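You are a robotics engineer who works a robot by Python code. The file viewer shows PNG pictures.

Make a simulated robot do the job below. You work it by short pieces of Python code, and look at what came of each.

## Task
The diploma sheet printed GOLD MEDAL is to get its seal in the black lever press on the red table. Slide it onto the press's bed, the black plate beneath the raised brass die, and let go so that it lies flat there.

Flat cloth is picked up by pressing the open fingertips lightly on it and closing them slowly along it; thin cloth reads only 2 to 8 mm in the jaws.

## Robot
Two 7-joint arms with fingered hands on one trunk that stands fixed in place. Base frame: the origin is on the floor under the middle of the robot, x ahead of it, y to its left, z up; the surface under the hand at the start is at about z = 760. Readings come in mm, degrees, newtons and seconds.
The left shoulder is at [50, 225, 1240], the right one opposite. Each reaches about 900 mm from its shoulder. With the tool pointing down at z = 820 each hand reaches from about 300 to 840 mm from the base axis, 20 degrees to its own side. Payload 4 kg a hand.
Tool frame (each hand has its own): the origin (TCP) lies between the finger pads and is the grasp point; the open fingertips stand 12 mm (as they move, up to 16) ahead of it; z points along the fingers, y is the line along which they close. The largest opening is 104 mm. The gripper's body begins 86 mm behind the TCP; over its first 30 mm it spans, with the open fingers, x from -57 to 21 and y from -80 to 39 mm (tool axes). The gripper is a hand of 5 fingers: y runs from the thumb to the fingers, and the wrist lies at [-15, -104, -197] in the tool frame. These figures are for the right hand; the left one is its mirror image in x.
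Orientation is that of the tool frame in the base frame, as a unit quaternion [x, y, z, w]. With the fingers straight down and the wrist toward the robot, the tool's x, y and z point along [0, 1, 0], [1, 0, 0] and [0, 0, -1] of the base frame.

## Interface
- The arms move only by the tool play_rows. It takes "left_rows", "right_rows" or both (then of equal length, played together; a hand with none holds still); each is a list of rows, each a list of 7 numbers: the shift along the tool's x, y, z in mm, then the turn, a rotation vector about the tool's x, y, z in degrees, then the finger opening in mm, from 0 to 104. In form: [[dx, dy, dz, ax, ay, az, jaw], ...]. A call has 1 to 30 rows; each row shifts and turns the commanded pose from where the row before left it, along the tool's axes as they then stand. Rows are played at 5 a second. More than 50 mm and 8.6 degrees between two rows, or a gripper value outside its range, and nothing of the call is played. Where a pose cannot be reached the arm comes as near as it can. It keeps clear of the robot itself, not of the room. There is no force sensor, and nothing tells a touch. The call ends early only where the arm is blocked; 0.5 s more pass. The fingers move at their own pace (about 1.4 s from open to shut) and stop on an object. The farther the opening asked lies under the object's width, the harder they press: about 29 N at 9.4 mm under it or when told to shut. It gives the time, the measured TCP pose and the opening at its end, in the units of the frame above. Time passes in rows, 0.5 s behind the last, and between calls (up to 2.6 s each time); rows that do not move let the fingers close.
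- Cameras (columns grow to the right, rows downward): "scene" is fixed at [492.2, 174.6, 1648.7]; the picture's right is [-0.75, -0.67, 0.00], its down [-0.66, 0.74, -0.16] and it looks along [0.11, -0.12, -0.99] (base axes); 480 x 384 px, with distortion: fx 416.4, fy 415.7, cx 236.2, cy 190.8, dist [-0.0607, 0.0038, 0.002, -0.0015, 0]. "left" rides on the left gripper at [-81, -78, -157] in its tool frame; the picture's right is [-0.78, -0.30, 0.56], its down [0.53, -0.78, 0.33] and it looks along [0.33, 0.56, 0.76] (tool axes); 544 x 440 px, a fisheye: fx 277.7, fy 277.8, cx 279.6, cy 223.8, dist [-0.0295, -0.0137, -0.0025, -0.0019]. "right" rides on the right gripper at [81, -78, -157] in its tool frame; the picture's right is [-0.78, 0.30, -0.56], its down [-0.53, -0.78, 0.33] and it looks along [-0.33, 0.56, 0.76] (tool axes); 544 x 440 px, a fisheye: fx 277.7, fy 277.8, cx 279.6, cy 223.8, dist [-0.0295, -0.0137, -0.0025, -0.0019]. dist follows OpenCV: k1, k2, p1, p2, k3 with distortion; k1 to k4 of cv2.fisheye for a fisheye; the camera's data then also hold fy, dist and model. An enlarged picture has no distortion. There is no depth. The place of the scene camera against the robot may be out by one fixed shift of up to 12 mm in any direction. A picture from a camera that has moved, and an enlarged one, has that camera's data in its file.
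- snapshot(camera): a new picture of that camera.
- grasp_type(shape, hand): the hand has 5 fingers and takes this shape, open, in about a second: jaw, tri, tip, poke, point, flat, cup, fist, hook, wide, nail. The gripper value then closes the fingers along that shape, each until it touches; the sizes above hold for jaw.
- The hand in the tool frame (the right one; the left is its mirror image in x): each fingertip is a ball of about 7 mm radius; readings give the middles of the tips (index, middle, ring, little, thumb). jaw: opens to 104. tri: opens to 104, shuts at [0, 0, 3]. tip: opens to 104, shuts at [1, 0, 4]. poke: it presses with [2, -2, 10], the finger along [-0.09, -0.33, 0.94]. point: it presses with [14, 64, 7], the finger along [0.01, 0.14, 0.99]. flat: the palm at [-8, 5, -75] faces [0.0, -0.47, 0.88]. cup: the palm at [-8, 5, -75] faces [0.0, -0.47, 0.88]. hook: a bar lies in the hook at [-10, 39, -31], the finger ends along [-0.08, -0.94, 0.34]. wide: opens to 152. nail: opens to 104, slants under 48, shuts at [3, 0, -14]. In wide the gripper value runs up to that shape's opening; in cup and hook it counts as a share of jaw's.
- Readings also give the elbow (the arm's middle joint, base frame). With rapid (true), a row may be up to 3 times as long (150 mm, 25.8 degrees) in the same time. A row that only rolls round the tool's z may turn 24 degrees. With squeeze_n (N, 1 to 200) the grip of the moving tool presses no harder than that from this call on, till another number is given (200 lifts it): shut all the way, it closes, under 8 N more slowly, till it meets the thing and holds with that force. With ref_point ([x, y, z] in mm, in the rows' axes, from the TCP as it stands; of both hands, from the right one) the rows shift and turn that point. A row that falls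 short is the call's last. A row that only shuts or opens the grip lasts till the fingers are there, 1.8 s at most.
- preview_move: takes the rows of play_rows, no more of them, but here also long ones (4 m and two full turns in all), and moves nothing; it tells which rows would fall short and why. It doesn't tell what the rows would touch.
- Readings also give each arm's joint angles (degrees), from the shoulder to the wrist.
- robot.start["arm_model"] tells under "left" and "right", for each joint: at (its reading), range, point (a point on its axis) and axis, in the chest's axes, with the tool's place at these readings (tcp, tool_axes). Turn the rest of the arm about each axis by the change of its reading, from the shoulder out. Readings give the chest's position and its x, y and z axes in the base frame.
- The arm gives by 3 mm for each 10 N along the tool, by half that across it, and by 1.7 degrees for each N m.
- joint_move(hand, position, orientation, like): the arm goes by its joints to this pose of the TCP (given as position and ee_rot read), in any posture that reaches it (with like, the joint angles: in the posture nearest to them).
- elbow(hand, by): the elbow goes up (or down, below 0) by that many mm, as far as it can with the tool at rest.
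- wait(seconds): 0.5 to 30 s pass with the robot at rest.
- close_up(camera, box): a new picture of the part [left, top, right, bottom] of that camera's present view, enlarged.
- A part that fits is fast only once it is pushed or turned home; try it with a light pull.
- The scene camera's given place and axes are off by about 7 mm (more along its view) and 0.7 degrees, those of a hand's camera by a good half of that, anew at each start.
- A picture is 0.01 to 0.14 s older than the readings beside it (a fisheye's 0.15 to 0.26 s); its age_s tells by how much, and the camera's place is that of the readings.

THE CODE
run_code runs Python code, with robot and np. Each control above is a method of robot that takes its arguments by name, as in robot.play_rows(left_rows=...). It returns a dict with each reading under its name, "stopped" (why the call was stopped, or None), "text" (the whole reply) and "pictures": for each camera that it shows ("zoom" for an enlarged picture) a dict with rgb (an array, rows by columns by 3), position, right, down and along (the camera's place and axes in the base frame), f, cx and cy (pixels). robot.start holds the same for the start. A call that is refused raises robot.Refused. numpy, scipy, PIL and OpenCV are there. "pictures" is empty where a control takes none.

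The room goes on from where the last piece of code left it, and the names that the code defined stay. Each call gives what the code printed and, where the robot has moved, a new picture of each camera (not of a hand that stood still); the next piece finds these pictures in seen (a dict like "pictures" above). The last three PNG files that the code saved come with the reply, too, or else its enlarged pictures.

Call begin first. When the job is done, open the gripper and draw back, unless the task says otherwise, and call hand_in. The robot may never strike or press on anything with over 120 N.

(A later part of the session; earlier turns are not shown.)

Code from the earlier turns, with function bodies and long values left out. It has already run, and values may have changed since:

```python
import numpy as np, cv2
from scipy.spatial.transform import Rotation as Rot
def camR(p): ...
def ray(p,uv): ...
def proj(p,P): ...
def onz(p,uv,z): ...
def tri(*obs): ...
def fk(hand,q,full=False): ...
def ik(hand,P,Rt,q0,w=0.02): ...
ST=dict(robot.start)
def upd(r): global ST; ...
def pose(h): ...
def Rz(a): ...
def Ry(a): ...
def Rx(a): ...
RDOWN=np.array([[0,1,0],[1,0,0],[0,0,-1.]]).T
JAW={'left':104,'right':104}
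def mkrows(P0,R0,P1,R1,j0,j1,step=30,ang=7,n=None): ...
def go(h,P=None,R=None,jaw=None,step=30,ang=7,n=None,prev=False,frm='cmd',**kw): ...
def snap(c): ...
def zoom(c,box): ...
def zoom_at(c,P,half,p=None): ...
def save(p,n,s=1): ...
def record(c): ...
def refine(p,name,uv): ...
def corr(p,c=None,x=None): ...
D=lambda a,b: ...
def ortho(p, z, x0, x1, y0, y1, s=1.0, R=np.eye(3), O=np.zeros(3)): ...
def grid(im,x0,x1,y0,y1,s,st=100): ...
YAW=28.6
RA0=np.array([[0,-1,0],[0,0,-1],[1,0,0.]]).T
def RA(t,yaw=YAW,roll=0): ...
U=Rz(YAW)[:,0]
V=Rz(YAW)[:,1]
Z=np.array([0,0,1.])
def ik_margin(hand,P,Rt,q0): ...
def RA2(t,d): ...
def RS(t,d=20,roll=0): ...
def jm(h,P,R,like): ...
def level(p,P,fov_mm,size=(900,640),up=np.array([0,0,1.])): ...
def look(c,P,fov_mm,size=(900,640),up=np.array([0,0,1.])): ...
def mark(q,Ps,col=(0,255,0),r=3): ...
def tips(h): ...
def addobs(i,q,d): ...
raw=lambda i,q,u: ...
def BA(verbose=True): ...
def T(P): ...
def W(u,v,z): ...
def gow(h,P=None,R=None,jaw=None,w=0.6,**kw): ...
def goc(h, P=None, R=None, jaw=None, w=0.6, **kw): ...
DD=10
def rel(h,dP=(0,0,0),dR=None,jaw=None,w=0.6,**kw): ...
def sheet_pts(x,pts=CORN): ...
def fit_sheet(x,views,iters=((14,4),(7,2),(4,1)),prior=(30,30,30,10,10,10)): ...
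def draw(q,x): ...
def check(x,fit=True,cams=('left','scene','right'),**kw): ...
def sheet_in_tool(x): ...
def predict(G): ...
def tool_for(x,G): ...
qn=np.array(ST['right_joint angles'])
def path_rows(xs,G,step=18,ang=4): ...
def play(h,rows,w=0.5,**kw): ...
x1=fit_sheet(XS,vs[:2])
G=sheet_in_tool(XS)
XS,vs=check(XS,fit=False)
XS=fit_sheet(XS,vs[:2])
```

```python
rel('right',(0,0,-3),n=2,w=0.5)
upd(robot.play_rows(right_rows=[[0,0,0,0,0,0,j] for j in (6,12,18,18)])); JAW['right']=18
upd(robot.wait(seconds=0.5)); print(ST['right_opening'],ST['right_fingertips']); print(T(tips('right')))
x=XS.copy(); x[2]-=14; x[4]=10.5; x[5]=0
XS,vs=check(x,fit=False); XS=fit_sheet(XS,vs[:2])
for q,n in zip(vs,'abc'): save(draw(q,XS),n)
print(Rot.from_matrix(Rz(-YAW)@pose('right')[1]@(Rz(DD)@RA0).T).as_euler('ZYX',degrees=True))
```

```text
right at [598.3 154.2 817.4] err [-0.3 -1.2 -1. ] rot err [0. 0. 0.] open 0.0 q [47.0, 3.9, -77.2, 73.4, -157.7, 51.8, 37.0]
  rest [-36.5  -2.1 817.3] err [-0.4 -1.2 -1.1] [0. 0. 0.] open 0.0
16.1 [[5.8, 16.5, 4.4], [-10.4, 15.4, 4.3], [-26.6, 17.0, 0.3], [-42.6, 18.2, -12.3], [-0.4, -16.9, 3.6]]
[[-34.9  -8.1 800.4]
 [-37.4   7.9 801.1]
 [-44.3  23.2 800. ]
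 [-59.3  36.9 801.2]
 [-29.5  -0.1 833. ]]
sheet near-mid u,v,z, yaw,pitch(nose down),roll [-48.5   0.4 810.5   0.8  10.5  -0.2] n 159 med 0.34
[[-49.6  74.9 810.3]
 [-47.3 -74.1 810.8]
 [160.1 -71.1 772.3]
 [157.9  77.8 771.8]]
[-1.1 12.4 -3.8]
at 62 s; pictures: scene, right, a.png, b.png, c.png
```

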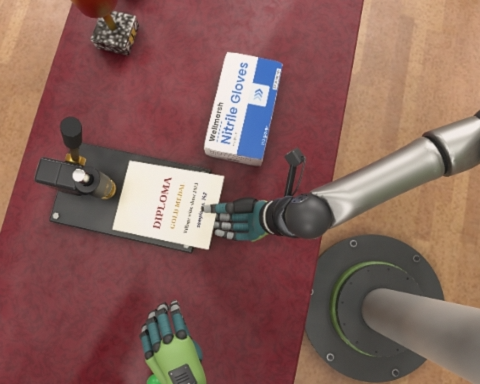

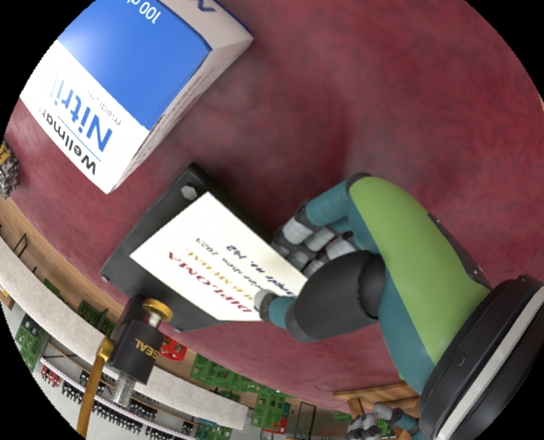

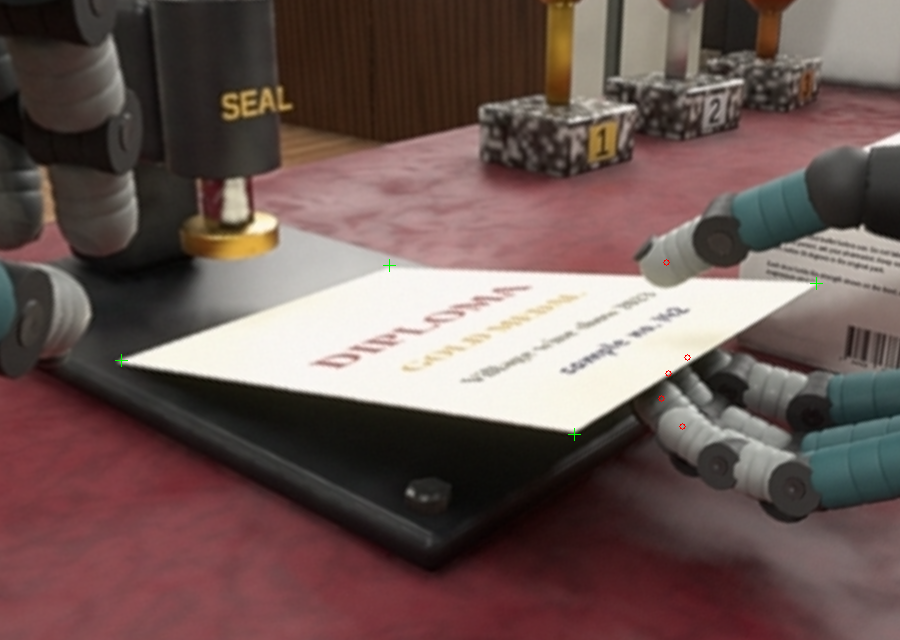

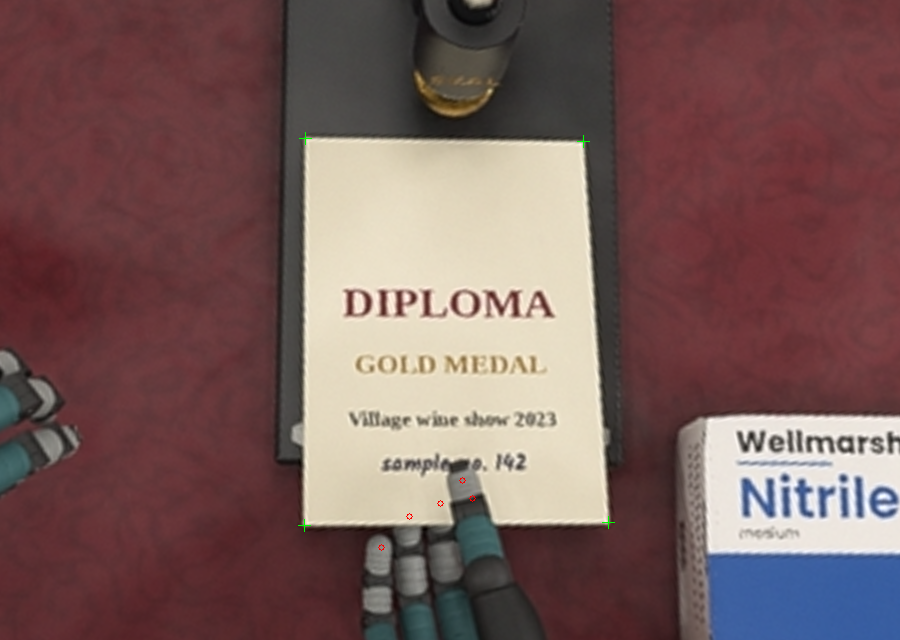

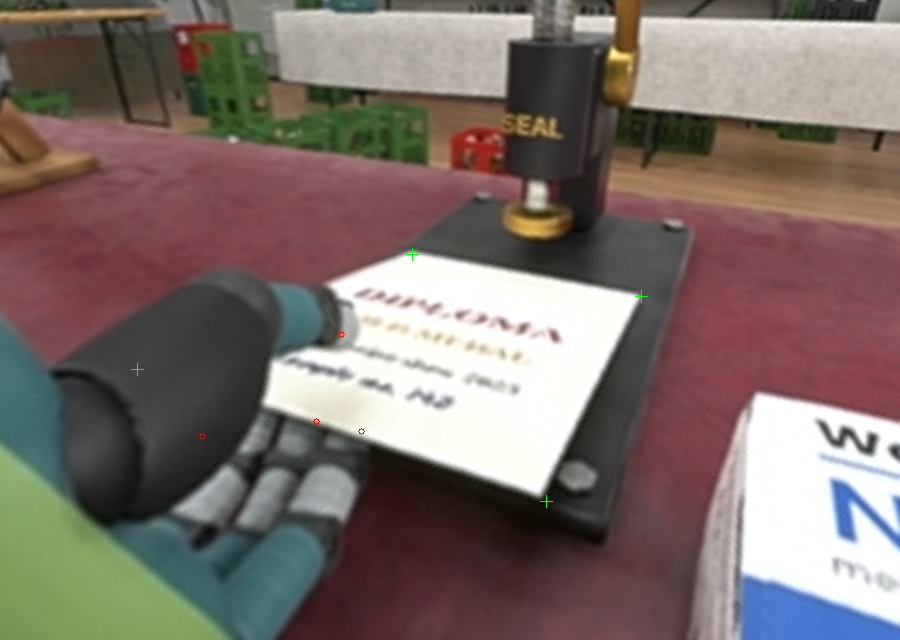

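```python
FT=np.array(ST['right_fingertips'])
def lowpose(t,u,v,z,ref=1):
    best=min(np.arange(-14,4,0.25),key=lambda r: np.ptp((FT[:3]@RS(t,DD,r).T)[:,2]))
    R=RS(t,DD,best); return W(u,v,z)-R@FT[ref],R,best
def rows_to(h,poses,step=6,ang=3,jaw=None):
    P0,R0=pose(h); rows=[]; j0=JAW[h]; j=j0 if jaw is None else jaw
    for P,R in poses:
        rows+=mkrows(P0,R0,P,R,j0,j,step,ang); P0,R0=P,R; j0=j
    return rows
ps=[lowpose(20,-37.5,8,797),lowpose(28,-37.5,8,790),lowpose(36,-37.5,8,782)]
KN=np.array([[6,52,-42],[-11,55,-42],[-27,53,-45],[-43,45,-52],[-11,42,-20],[-43,35,-30],[-11,42,-90],[-50,42,-90]])
for P,R,b in ps: print(b,T(P+FT@R.T)[:,2],(P+KN@R.T)[:,2])
ok=play('right',rows_to('right',[p[:2] for p in ps]))
print(T(tips('right')))
x=XS.copy(); x[2]=791; x[4]=5; x[0]+=3
XS,vs=check(x,fit=False); XS=fit_sheet(XS,vs[:2])
for q,n in zip(vs,'abc'): save(draw(q,XS),n)
save(mark(look('left',W(-45,10,780),170),tips('right')),'c')
```

```text
-5.5 [796.4 797.  796.4 799.3 827.8] [779.6 776.3 778.7 788.2 780.7 789.8 805.3 804.2]
-8.5 [789.8 790.  789.8 794.1 819. ] [781.3 777.8 780.3 789.9 778.5 788.  812.5 810.6]
-12.0 [782.1 782.  782.1 787.8 808.6] [782.2 778.8 781.2 790.7 775.7 785.3 818.3 815.8]
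right [-30.4  -0.3 796.9] open 16.1 q [60.0, -7.4, -84.8, 53.2, -128.2, 65.9, 20.3]
[[-35.   -8.5 781.5]
 [-38.6   7.3 781.4]
 [-46.9  21.9 781.6]
 [-61.5  34.9 787.2]
 [-18.    4.2 808.1]]
sheet near-mid u,v,z, yaw,pitch(nose down),roll [-44.7   2.1 790.2   0.5   4.9  -0.3] n 153 med 0.36
[[-45.4  76.6 789.8]
 [-44.  -72.4 790.6]
 [166.2 -70.6 772.4]
 [164.8  78.4 771.6]]
at 65 s; pictures: scene, right, a.png, b.png, c.png
```

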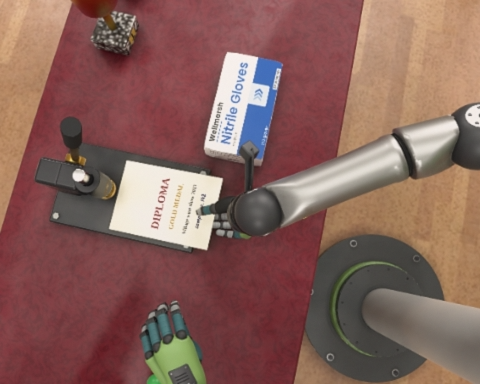

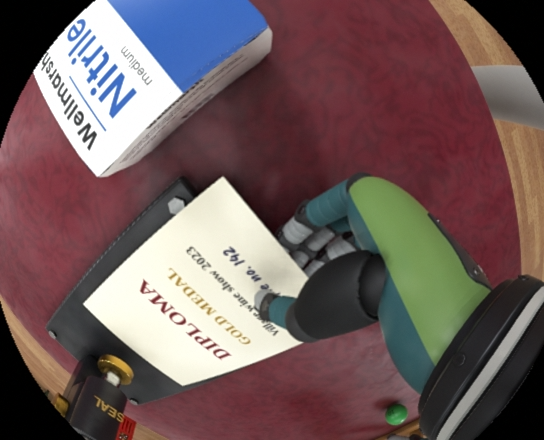

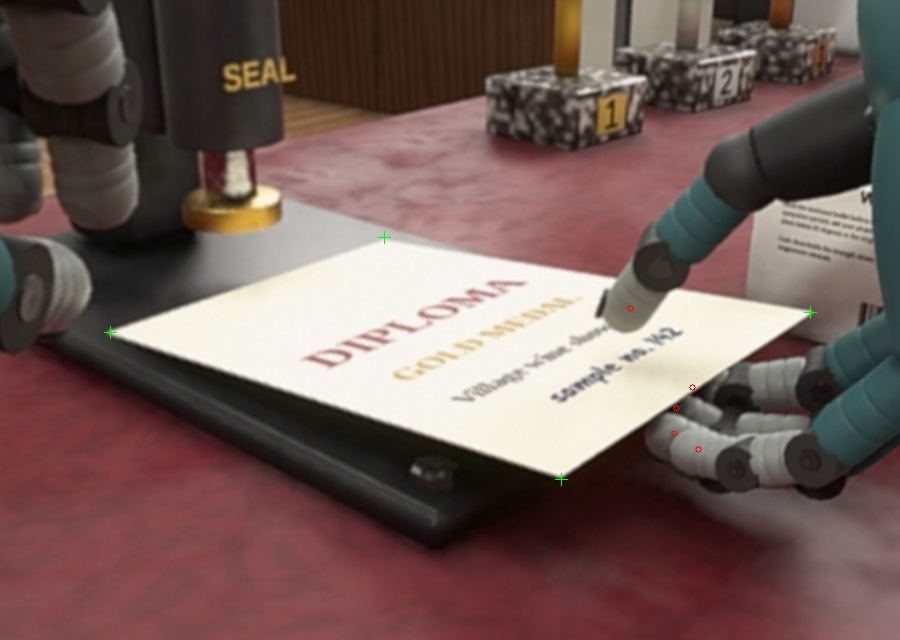

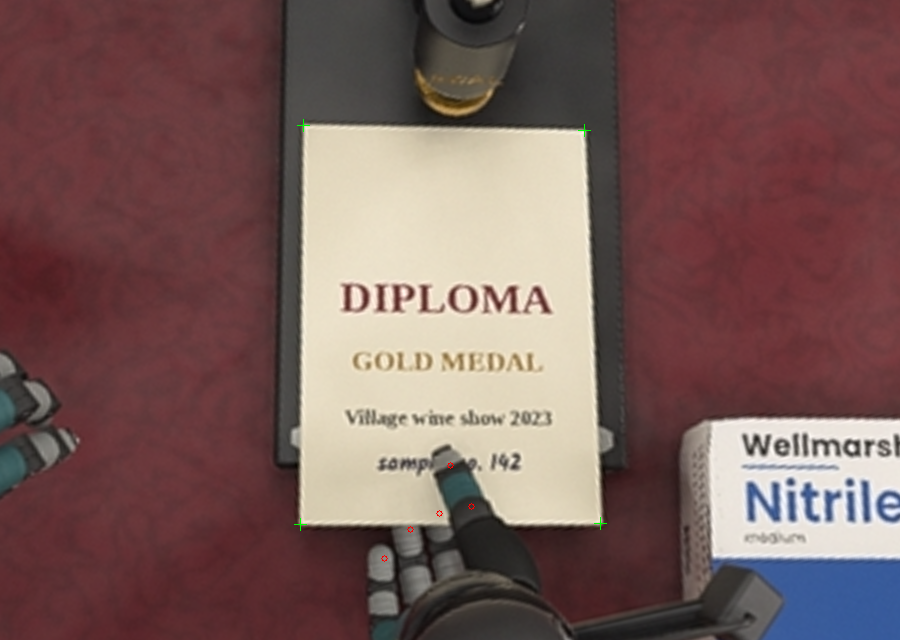

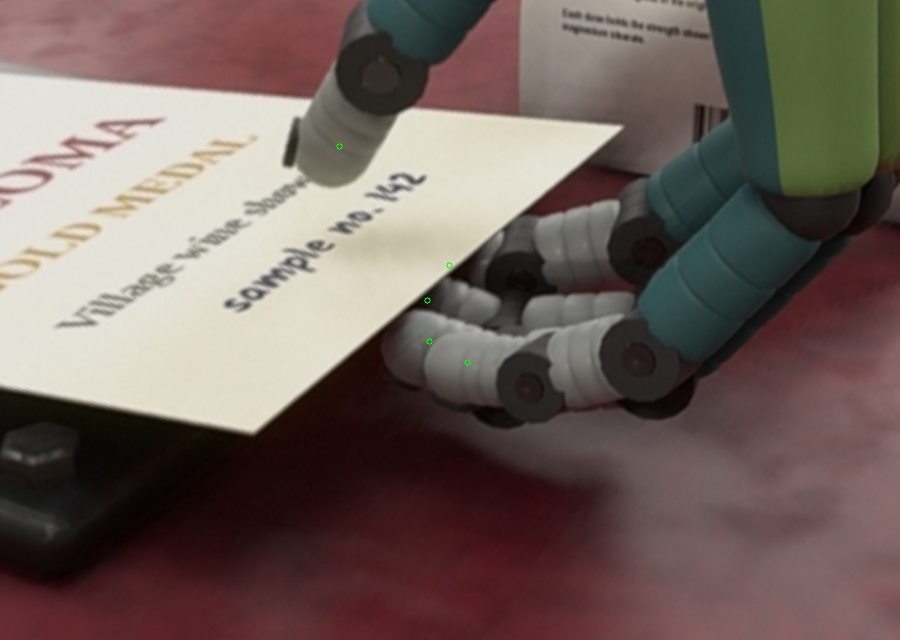

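```python
ps=[lowpose(40,-38.5,7.5,773.5)]
for P,R,b in ps: print(b,T(P+FT@R.T)[:,2],(P+KN@R.T)[:,2])
ok=play('right',rows_to('right',[p[:2] for p in ps],step=3,ang=2))
print(T(tips('right')))
x=XS.copy(); x[2]=782; x[4]=2.7
XS,vs=check(x,fit=False,cams=('left','scene')); XS=fit_sheet(XS,vs[:2])
save(mark(look('left',W(-35,10,775),190),tips('right')),'a')
P,R=pose('right'); ok=play('right',rows_to('right',[(P-U*18,R)],step=18))
print(T(tips('right')))
XS,vs=check(XS+[-3,0,-2,0,-0.5,0],fit=False,cams=('left','scene')); XS=fit_sheet(XS,vs[:2])
for q,n in zip(vs,'ab'): save(draw(q,XS),n)
save(mark(look('left',W(-35,10,775),190),tips('right')),'c')
```

```text
-14.0 [773.8 773.5 773.8 780.2 798.7] [778.3 774.8 777.2 786.6 769.9 779.4 816.4 813.6]
right [-27.8   1.7 790.3] open 16.1 q [60.8, -11.1, -84.7, 46.2, -125.3, 68.5, 15.2]
[[-33.2  -7.1 775.5]
 [-37.2   8.6 775.3]
 [-45.8  23.  775.6]
 [-60.3  35.9 781.9]
 [-14.7   6.8 800.4]]
sheet near-mid u,v,z, yaw,pitch(nose down),roll [-43.9   2.2 784.6   0.5   3.4  -0.3] n 151 med 0.34
[[-44.6  76.7 784.2]
 [-43.2 -72.3 785. ]
 [167.4 -70.4 772.6]
 [166.   78.6 771.7]]
right [-46.    3.  792.2] open 16.1 q [60.2, -7.6, -85.6, 53.6, -126.4, 70.1, 19.0]
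[[-51.4  -5.9 777.4]
 [-55.5   9.9 777.2]
 [-64.   24.3 777.5]
 [-78.5  37.1 783.8]
 [-32.9   8.1 802.3]]
sheet near-mid u,v,z, yaw,pitch(nose down),roll [-42.7   2.9 770.7   0.4  -0.4  -0.3] n 153 med 0.35
[[-43.2  77.4 770.3]
 [-42.2 -71.6 771. ]
 [168.8 -70.2 772.6]
 [167.8  78.8 771.9]]
at 68 s; pictures: scene, right, a.png, b.png, c.png
```

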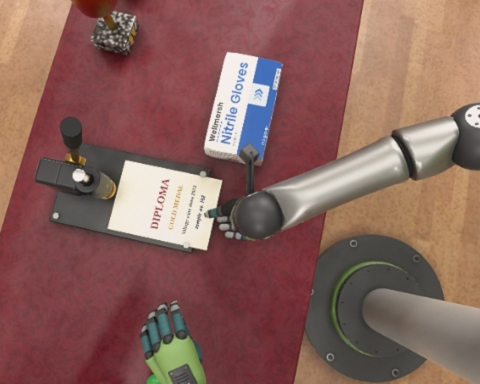

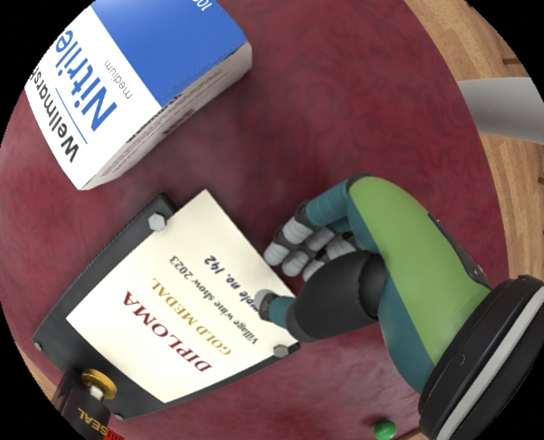

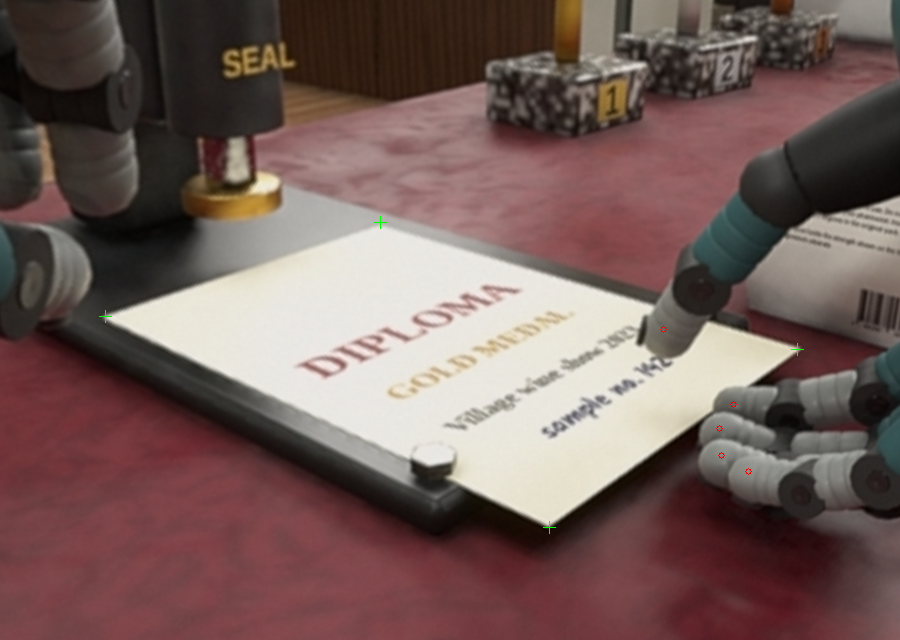

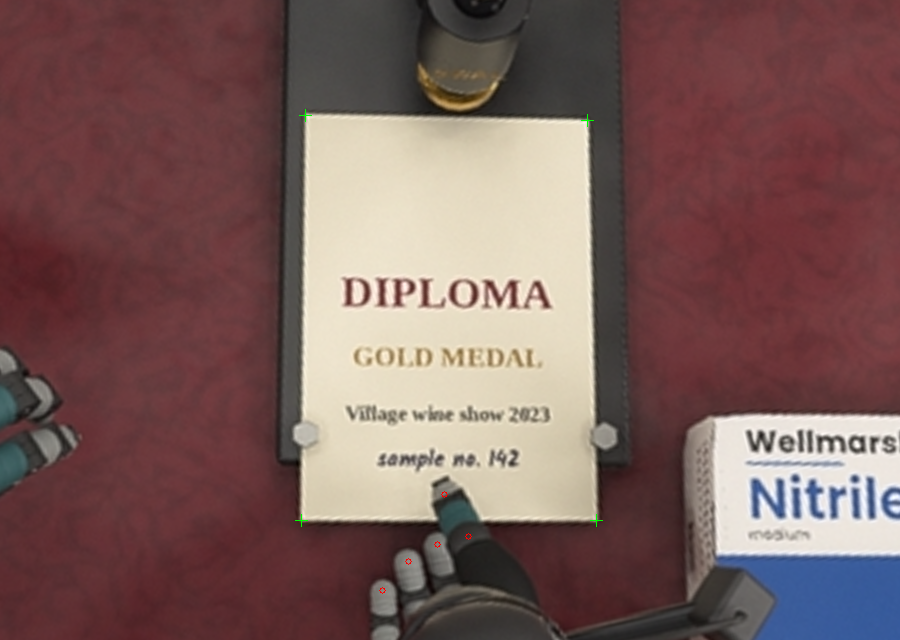

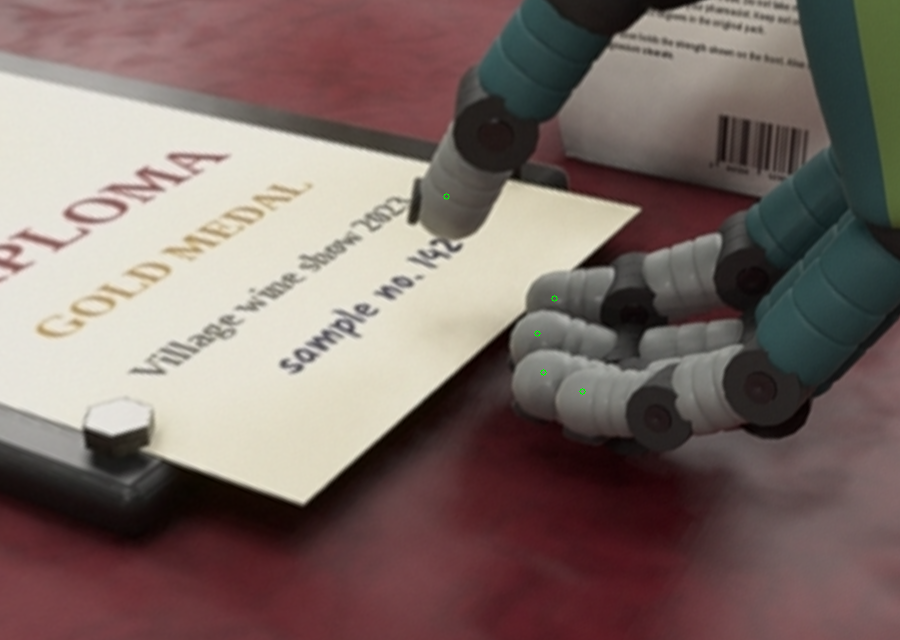

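```python
P,R=pose('right')
ok=play('right',rows_to('right',[(P-U*25+Z*10,R),(W(-110,-10,830),RS(25,18,-5)),(W(-150,-45,845),RS(15,25))],step=20,ang=5))
RP=Rz(YAW-90)@RDOWN
ql=np.array(ST['left_joint angles'])
for u in(15,85):
    q,e,m=ik_margin('left',W(u,3,783),RP,np.array([35,47,-28,86,67,-66,-40.])); print(u,q,e,m,T(fk('left',q,True)[2][3:6]))
print(T(pose('left')[0]))
rows=rows_to('left',[(W(0,120,880),Rz(-50)@Ry(-20)@RDOWN),(W(15,3,850),RP),(W(15,3,783),RP),(W(85,3,783),RP)],step=30,ang=7,jaw=96)
print(len(rows),robot.preview_move(left_rows=rows)['text'])
```

```text
right [-150.2  -45.9  842.5] open 16.1 q [49.9, 28.4, -81.9, 99.4, -135.2, 45.5, 23.8]
15 [ 46.2  27.2 -47.4  58.2  77.3 -58.4 -52.6] 0.00038576785371049826 50.16592215197785 [[-203.2  336.6 1028.8]
 [-121.8  270.9 1004.2]
 [  30.   107.4  980.3]]
85 [ 59.2  16.4 -47.   24.   85.5 -60.3 -74.2] 0.004064715136186728 22.012912093650232 [[-180.4  253.6 1076.7]
 [ -87.5  216.8 1037.1]
 [ 100.   107.4  980.3]]
[-20.8 191.3 880.5]
17 every row is in reach
left fingertips at the last pose, as now bent (base frame): [[701.0, 205.0, 778.0], [717.0, 213.0, 778.0], [731.0, 219.0, 782.0], [745.0, 226.0, 794.0], [698.0, 225.0, 779.0]]
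at 70 s; pictures: scene, right
```

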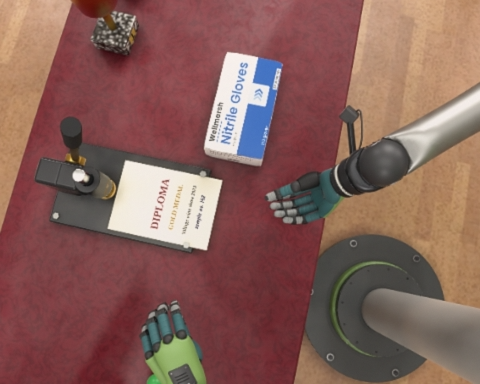

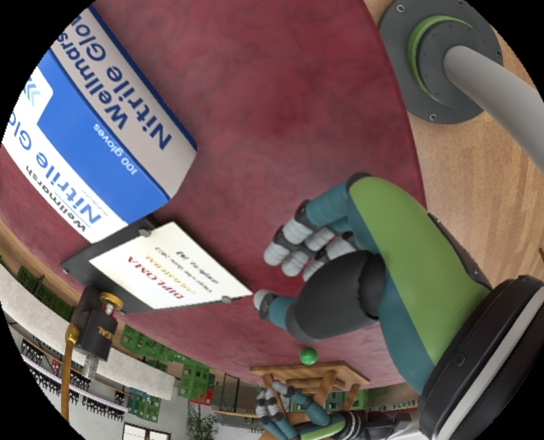

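```python
rows=rows_to('left',[(W(0,120,880),Rz(-50)@Ry(-20)@RDOWN),(W(4,3,850),RP),(W(4,3,808),RP)],step=20,ang=6,jaw=100)
ok=play('left',rows,w=1.0)
print(ST['left_fingertips']); print(T(tips('left')))
goc('left',W(4,3,800),RP,w=0.6)
print(T(tips('left')))
qa=look('right',W(20,0,790),260); save(mark(qa,tips('left')),'a')
qb=look('left',W(40,0,772),330,up=U); save(mark(mark(qb,tips('left')),sheet_pts(XS),(255,0,0)),'b')
```

```text
left [  3.4   2.6 805.4] open 97.9 q [44.3, 28.0, -43.5, 64.6, 73.0, -62.1, -48.1]
[[-6.4, 56.8, 3.8], [11.4, 56.6, 3.9], [28.3, 58.2, 0.6], [42.8, 56.0, -17.8], [-0.3, -58.0, 2.1]]
[[ -3.1 -54.2 801.5]
 [ 14.7 -54.  801.3]
 [ 31.6 -55.7 804.6]
 [ 46.1 -53.5 823. ]
 [  3.2  60.6 803.4]]
left at [631.9 179.5 800.2] err [0.5 1.5 0.2] rot err [ 0.2  0.2 -0.1] open 97.9 q [44.2, 27.7, -43.5, 63.5, 73.1, -61.7, -49.0]
  rest [  5.    3.5 800.6] err [0.6 1.  0.6] [ 0.1  0.1 -0.1] open 97.9
[[ -1.5 -53.2 796.7]
 [ 16.3 -53.1 796.5]
 [ 33.2 -54.7 799.8]
 [ 47.7 -52.6 818.2]
 [  4.8  61.5 798.6]]
at 76 s; pictures: scene, left, a.png, b.png
```

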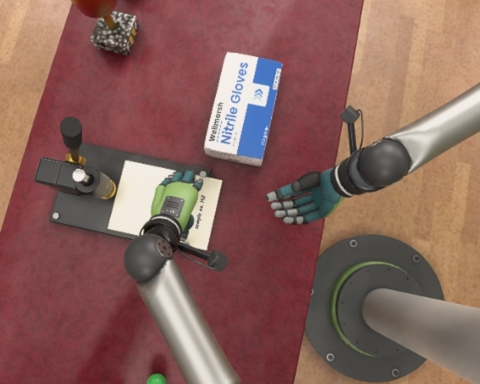

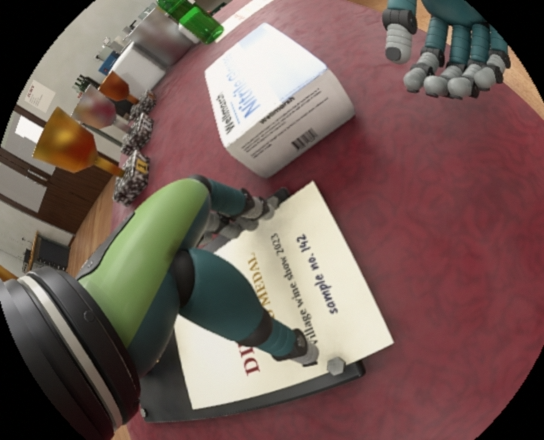

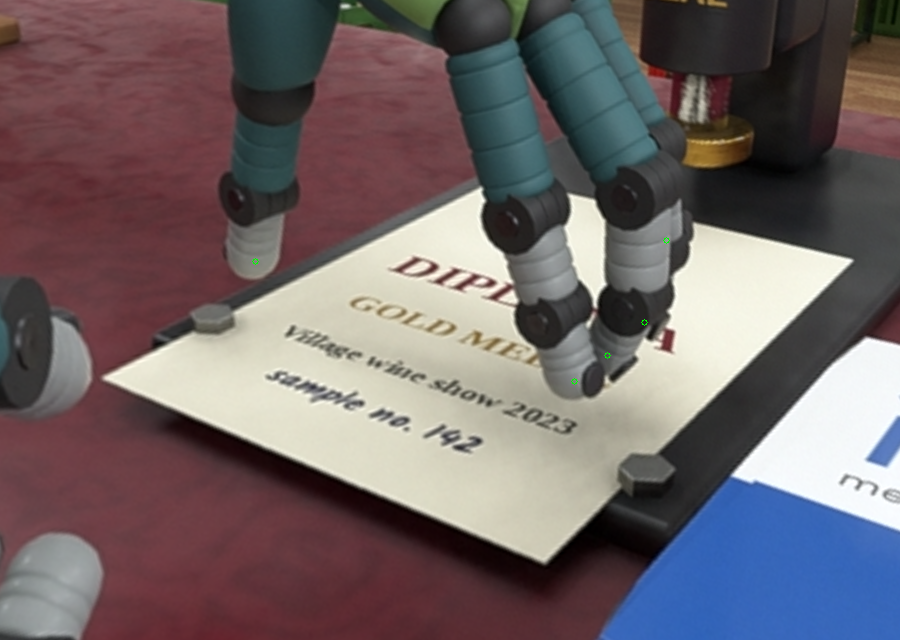

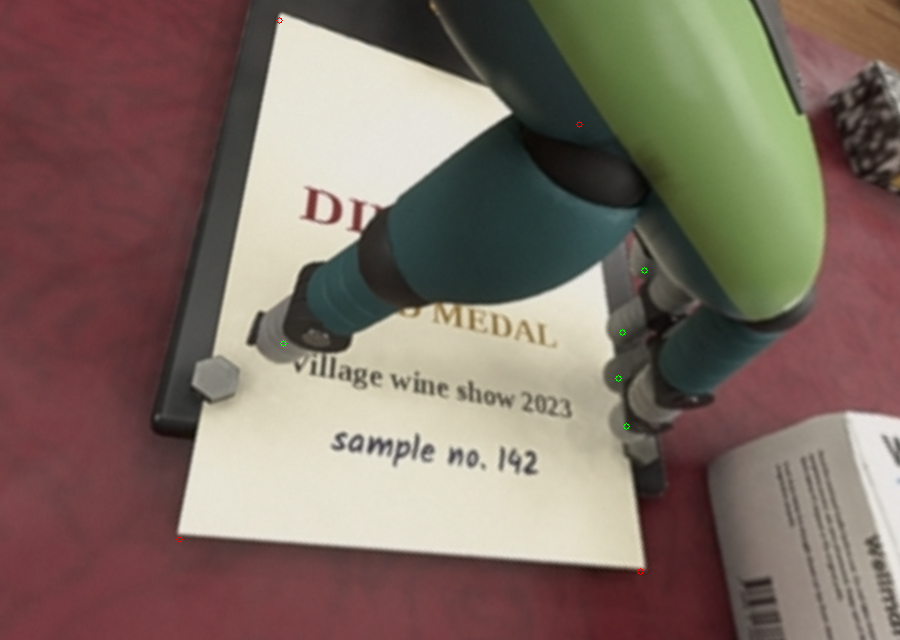

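```python
rel('left',(0,-2,0),jaw=84,n=3,w=0.6)
tp=T(tips('left')); print(tp)
tilt=np.degrees((tp[4,2]-tp[:2,2].mean())/(tp[4,1]-tp[:2,1].mean())); print('tilt',tilt)
dR=Rot.from_rotvec(-U*tilt,degrees=True).as_matrix()
rel('left',(0,0,783-tp[[0,1,4],2].mean()),dR=dR,step=4,w=0.6)
print(T(tips('left')))
qa=look('right',W(10,0,778),190); save(mark(qa,tips('left')),'a')
qb=look('left',W(5,40,772),130,up=U); save(mark(qb,tips('left')),'b')
```

```text
left at [633.1 175.4 800.9] err [ 0.1 -1.8  0.3] rot err [ 0.  -0.   0.1] open 86.6 q [44.3, 27.4, -43.5, 63.5, 72.9, -61.7, -48.7]
  rest [  4.2  -0.2 801. ] err [ 0.1 -1.9  0.4] [-0.1  0.1  0. ] open 86.3
[[ -1.7 -51.8 795.8]
 [ 15.3 -48.4 796.2]
 [ 31.6 -50.7 800.8]
 [ 46.9 -49.1 815.9]
 [  3.8  46.9 798.1]]
tilt 1.2751958256666462
left at [631.9 176.7 786. ] err [-1.2  1.4 -1.3] rot err [-0.  -0.   0.1] open 85.5 q [43.0, 26.8, -42.7, 61.8, 74.2, -59.9, -51.6]
  rest [  3.9   1.3 786.5] err [-1.   1.2 -0.8] [-0.1 -0.2  0. ] open 85.5
[[ -2.1 -48.2 783.1]
 [ 13.9 -48.1 783.8]
 [ 31.3 -49.2 787.7]
 [ 46.5 -47.2 802.7]
 [  4.5  51.3 782.1]]
at 81 s; pictures: scene, left, a.png, b.png
```

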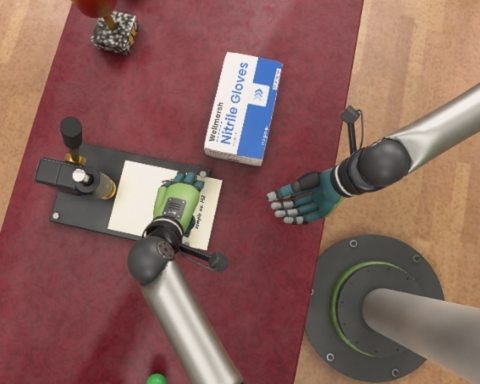

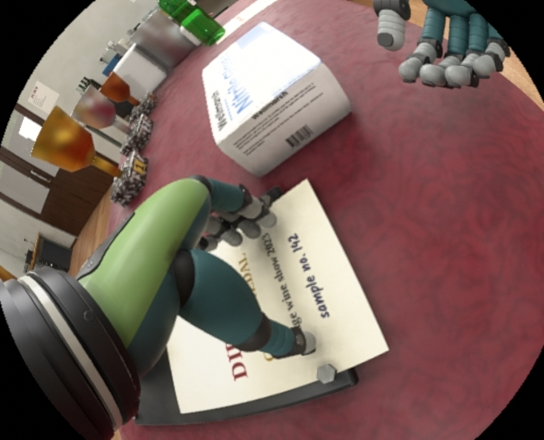

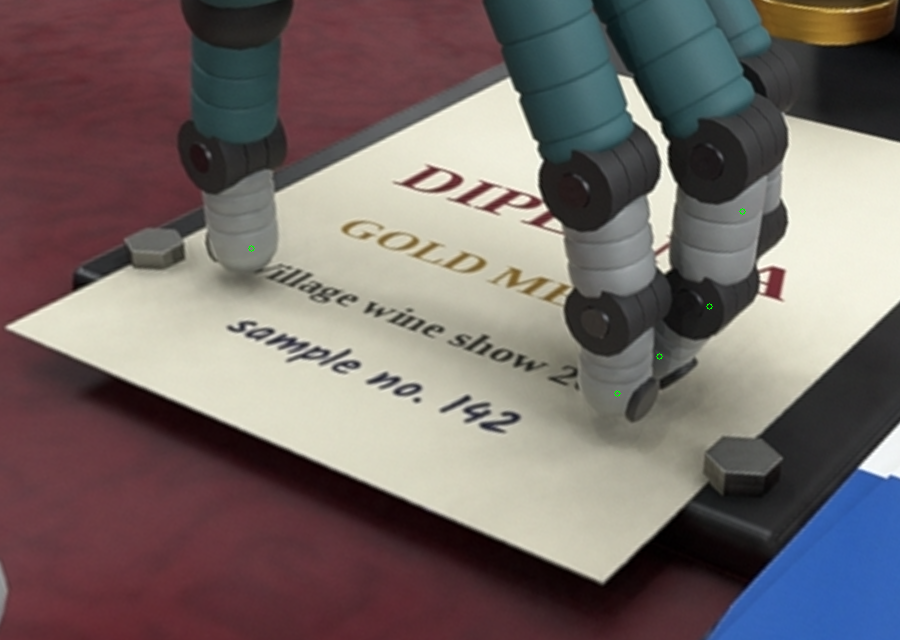

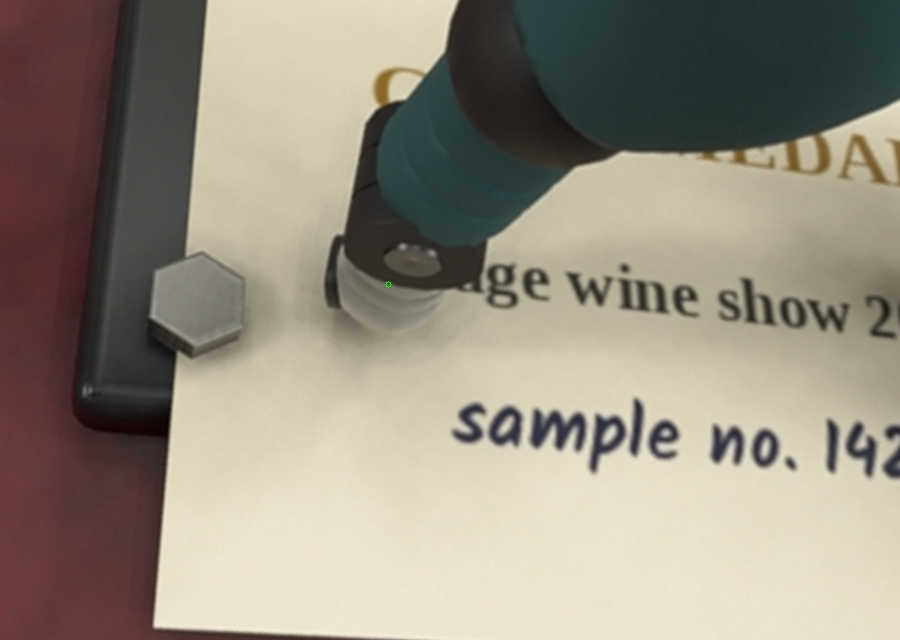

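```python
def step(h,d,n=1,w=0.5,jaw=None):
    P,R=pose(h); dd=R.T@(U*d[0]+V*d[1]+Z*d[2])/n; j=JAW[h] if jaw is None else jaw
    r=upd(robot.play_rows(**{h+'_rows':[[*map(float,dd),0,0,0,float(j)]]*n})); JAW[h]=j
    if r['stopped']: print(r['text'])
    if w: upd(robot.wait(seconds=w))
    return r
for i in range(4):
    step('left',(0,0,-1.5)); tp=T(tips('left')); print(i,T(pose('left')[0]),tp[[0,1,4],2],ST['left_opening'],ST['left_fingertips'])
qa=look('right',W(10,0,778),190); save(mark(qa,tips('left')),'a')
qb=look('left',W(5,40,772),130,up=U); save(mark(qb,tips('left')),'b')
```

```text
0 [  4.    1.4 785.5] [782.1 782.7 781.1] 85.5 [[-5.9, 49.4, 4.6], [10.1, 49.3, 3.9], [27.5, 50.4, 0.0], [42.7, 48.8, -15.1], [0.5, -50.1, 3.2]]
1 [  3.4   0.2 785.7] [782.4 783.  781.2] 85.5 [[-5.9, 49.4, 4.6], [10.1, 49.3, 3.9], [27.5, 50.4, 0.0], [42.7, 48.8, -15.1], [0.5, -50.1, 3.2]]
2 [  2.8   0.2 783.9] [780.4 781.  779.6] 85.5 [[-5.9, 49.4, 4.6], [10.1, 49.3, 3.9], [27.5, 50.4, 0.0], [42.7, 48.8, -15.1], [0.5, -50.1, 3.2]]
3 [  3.3   1.2 784.3] [780.7 781.4 780. ] 84.9 [[-5.9, 49.4, 4.6], [10.1, 49.3, 3.9], [27.5, 50.4, 0.0], [42.7, 48.8, -15.1], [-1.3, -50.6, 3.3]]
at 85 s; pictures: scene, left, a.png, b.png
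```

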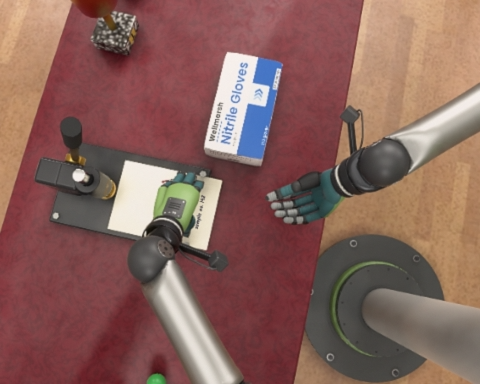

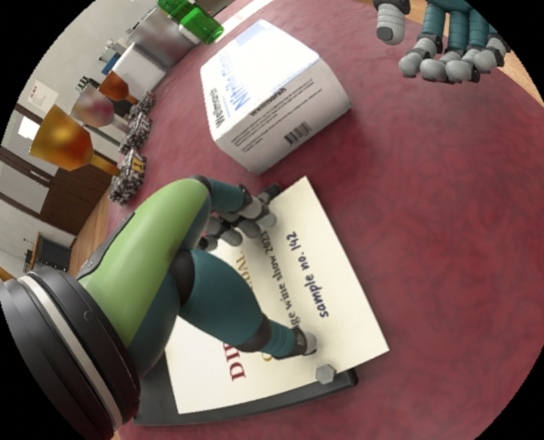

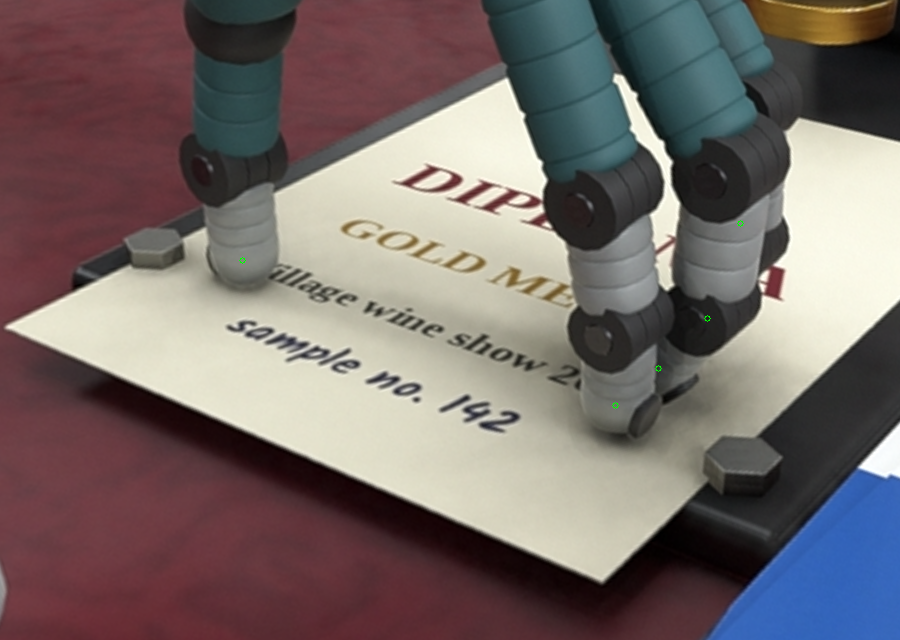

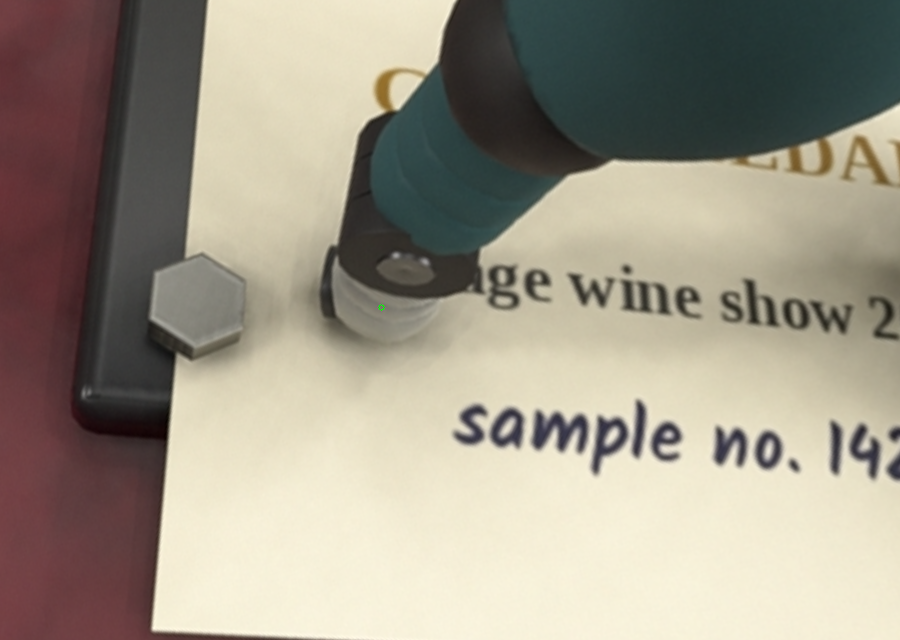

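```python
def check2(x,fit_cams=('right','left','scene')):
    c=sheet_pts(x).mean(0); vs=[look(k,c,{'left':420,'scene':460,'right':330}[k],up=Z if k=='right' else U) for k in fit_cams]
    def flat(x):
        return fit_sheet(x,vs,iters=((9,3),(5,1.5),(3,1)),prior=(30,30,0.3,10,0.05,0.05))
    x=flat(x)
    for q,n in zip(vs,'abc'): save(draw(q,x),n)
    return x,vs
step('left',(12,0,0),n=4); print(T(pose('left')[0]),T(tips('left'))[[0,1,4]])
XS2,vs=check2([-42.7+7,2.9,772,0.4,0,0])
```

```text
[ 15.3   1.3 783. ] [[  9.4 -48.2 779.4]
 [ 25.4 -48.  780.1]
 [ 15.1  51.4 778.5]]
sheet near-mid u,v,z, yaw,pitch(nose down),roll [-37.    2.4 773.5   0.5  -0.2   0. ] n 198 med 0.3
[[-37.7  76.9 773.5]
 [-36.3 -72.1 773.5]
 [174.6 -70.1 774.3]
 [173.3  78.9 774.3]]
at 86 s; pictures: scene, left, a.png, b.png, c.png
```

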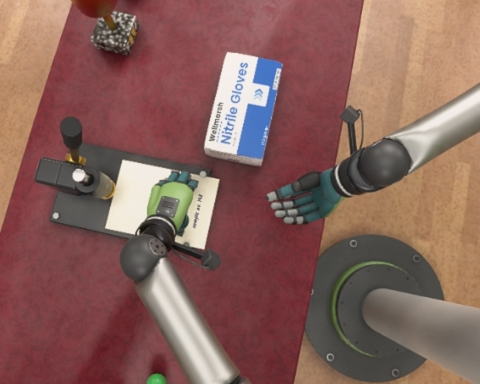

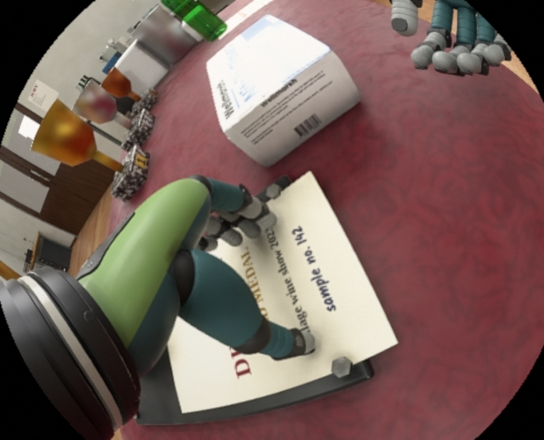

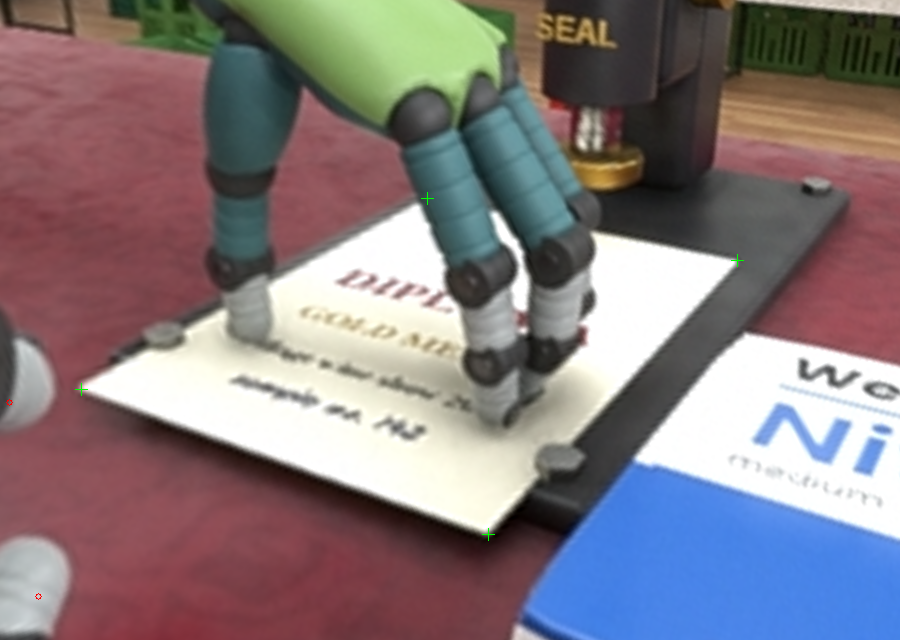

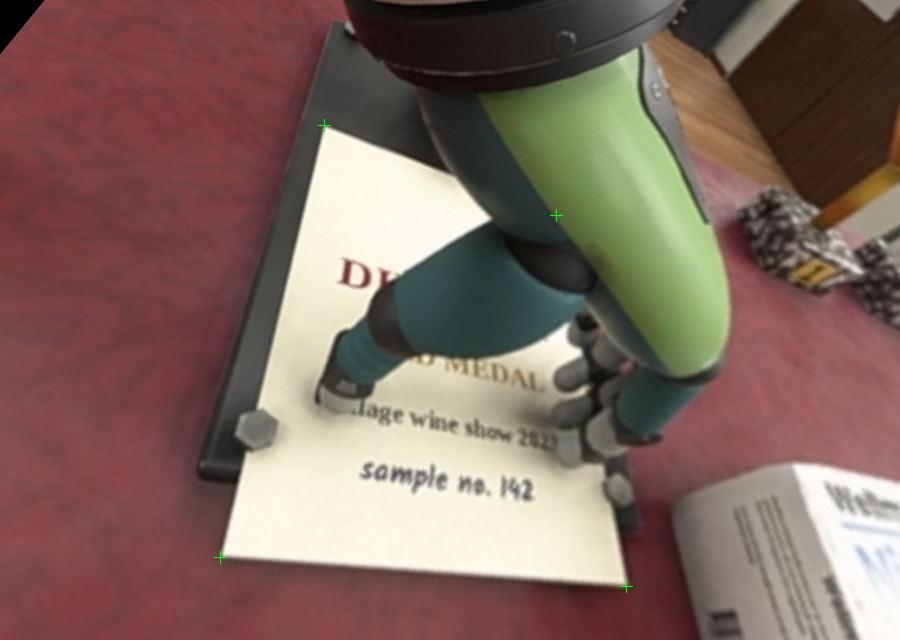

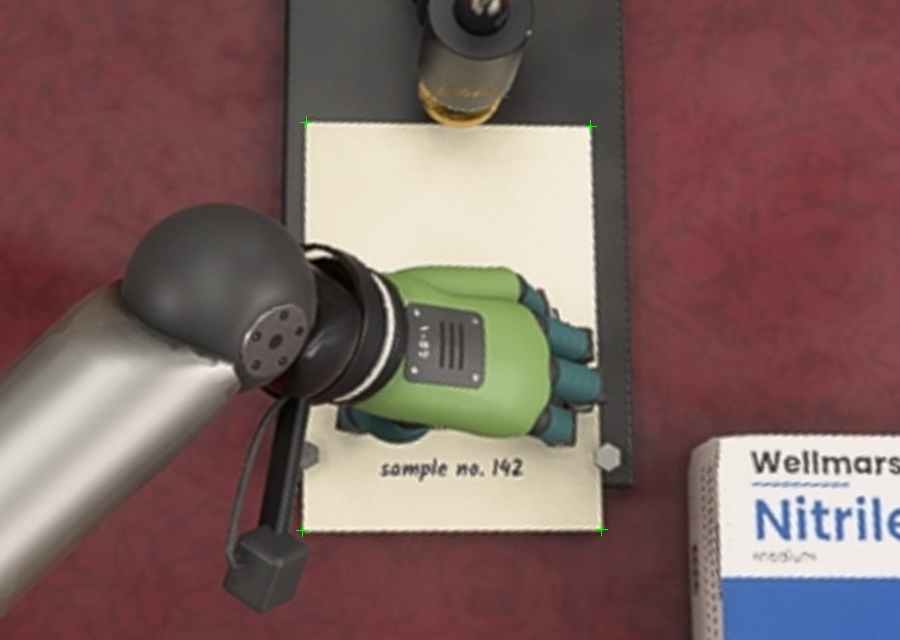

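```python
step('left',(30,-1,0),n=10); print(T(pose('left')[0]),T(tips('left'))[[0,1,4]],ST['left_joint angles'])
XS3,vs=check2(XS2+[28,-1,0,0,0,0])
```

```text
[ 48.1   0.2 784. ] [[ 42.2 -49.3 780.4]
 [ 58.2 -49.2 781.1]
 [ 48.3  51.2 779.8]] [49.4, 21.8, -41.2, 45.3, 77.0, -61.0, -62.2]
sheet near-mid u,v,z, yaw,pitch(nose down),roll [-13.3   1.3 773.5   5.3  -0.2   0. ] n 193 med 0.66
[[-20.2  75.5 773.5]
 [ -6.4 -72.9 773.4]
 [203.7 -53.3 774.3]
 [189.9  95.1 774.4]]
at 89 s; pictures: scene, left, a.png, b.png, c.png
```

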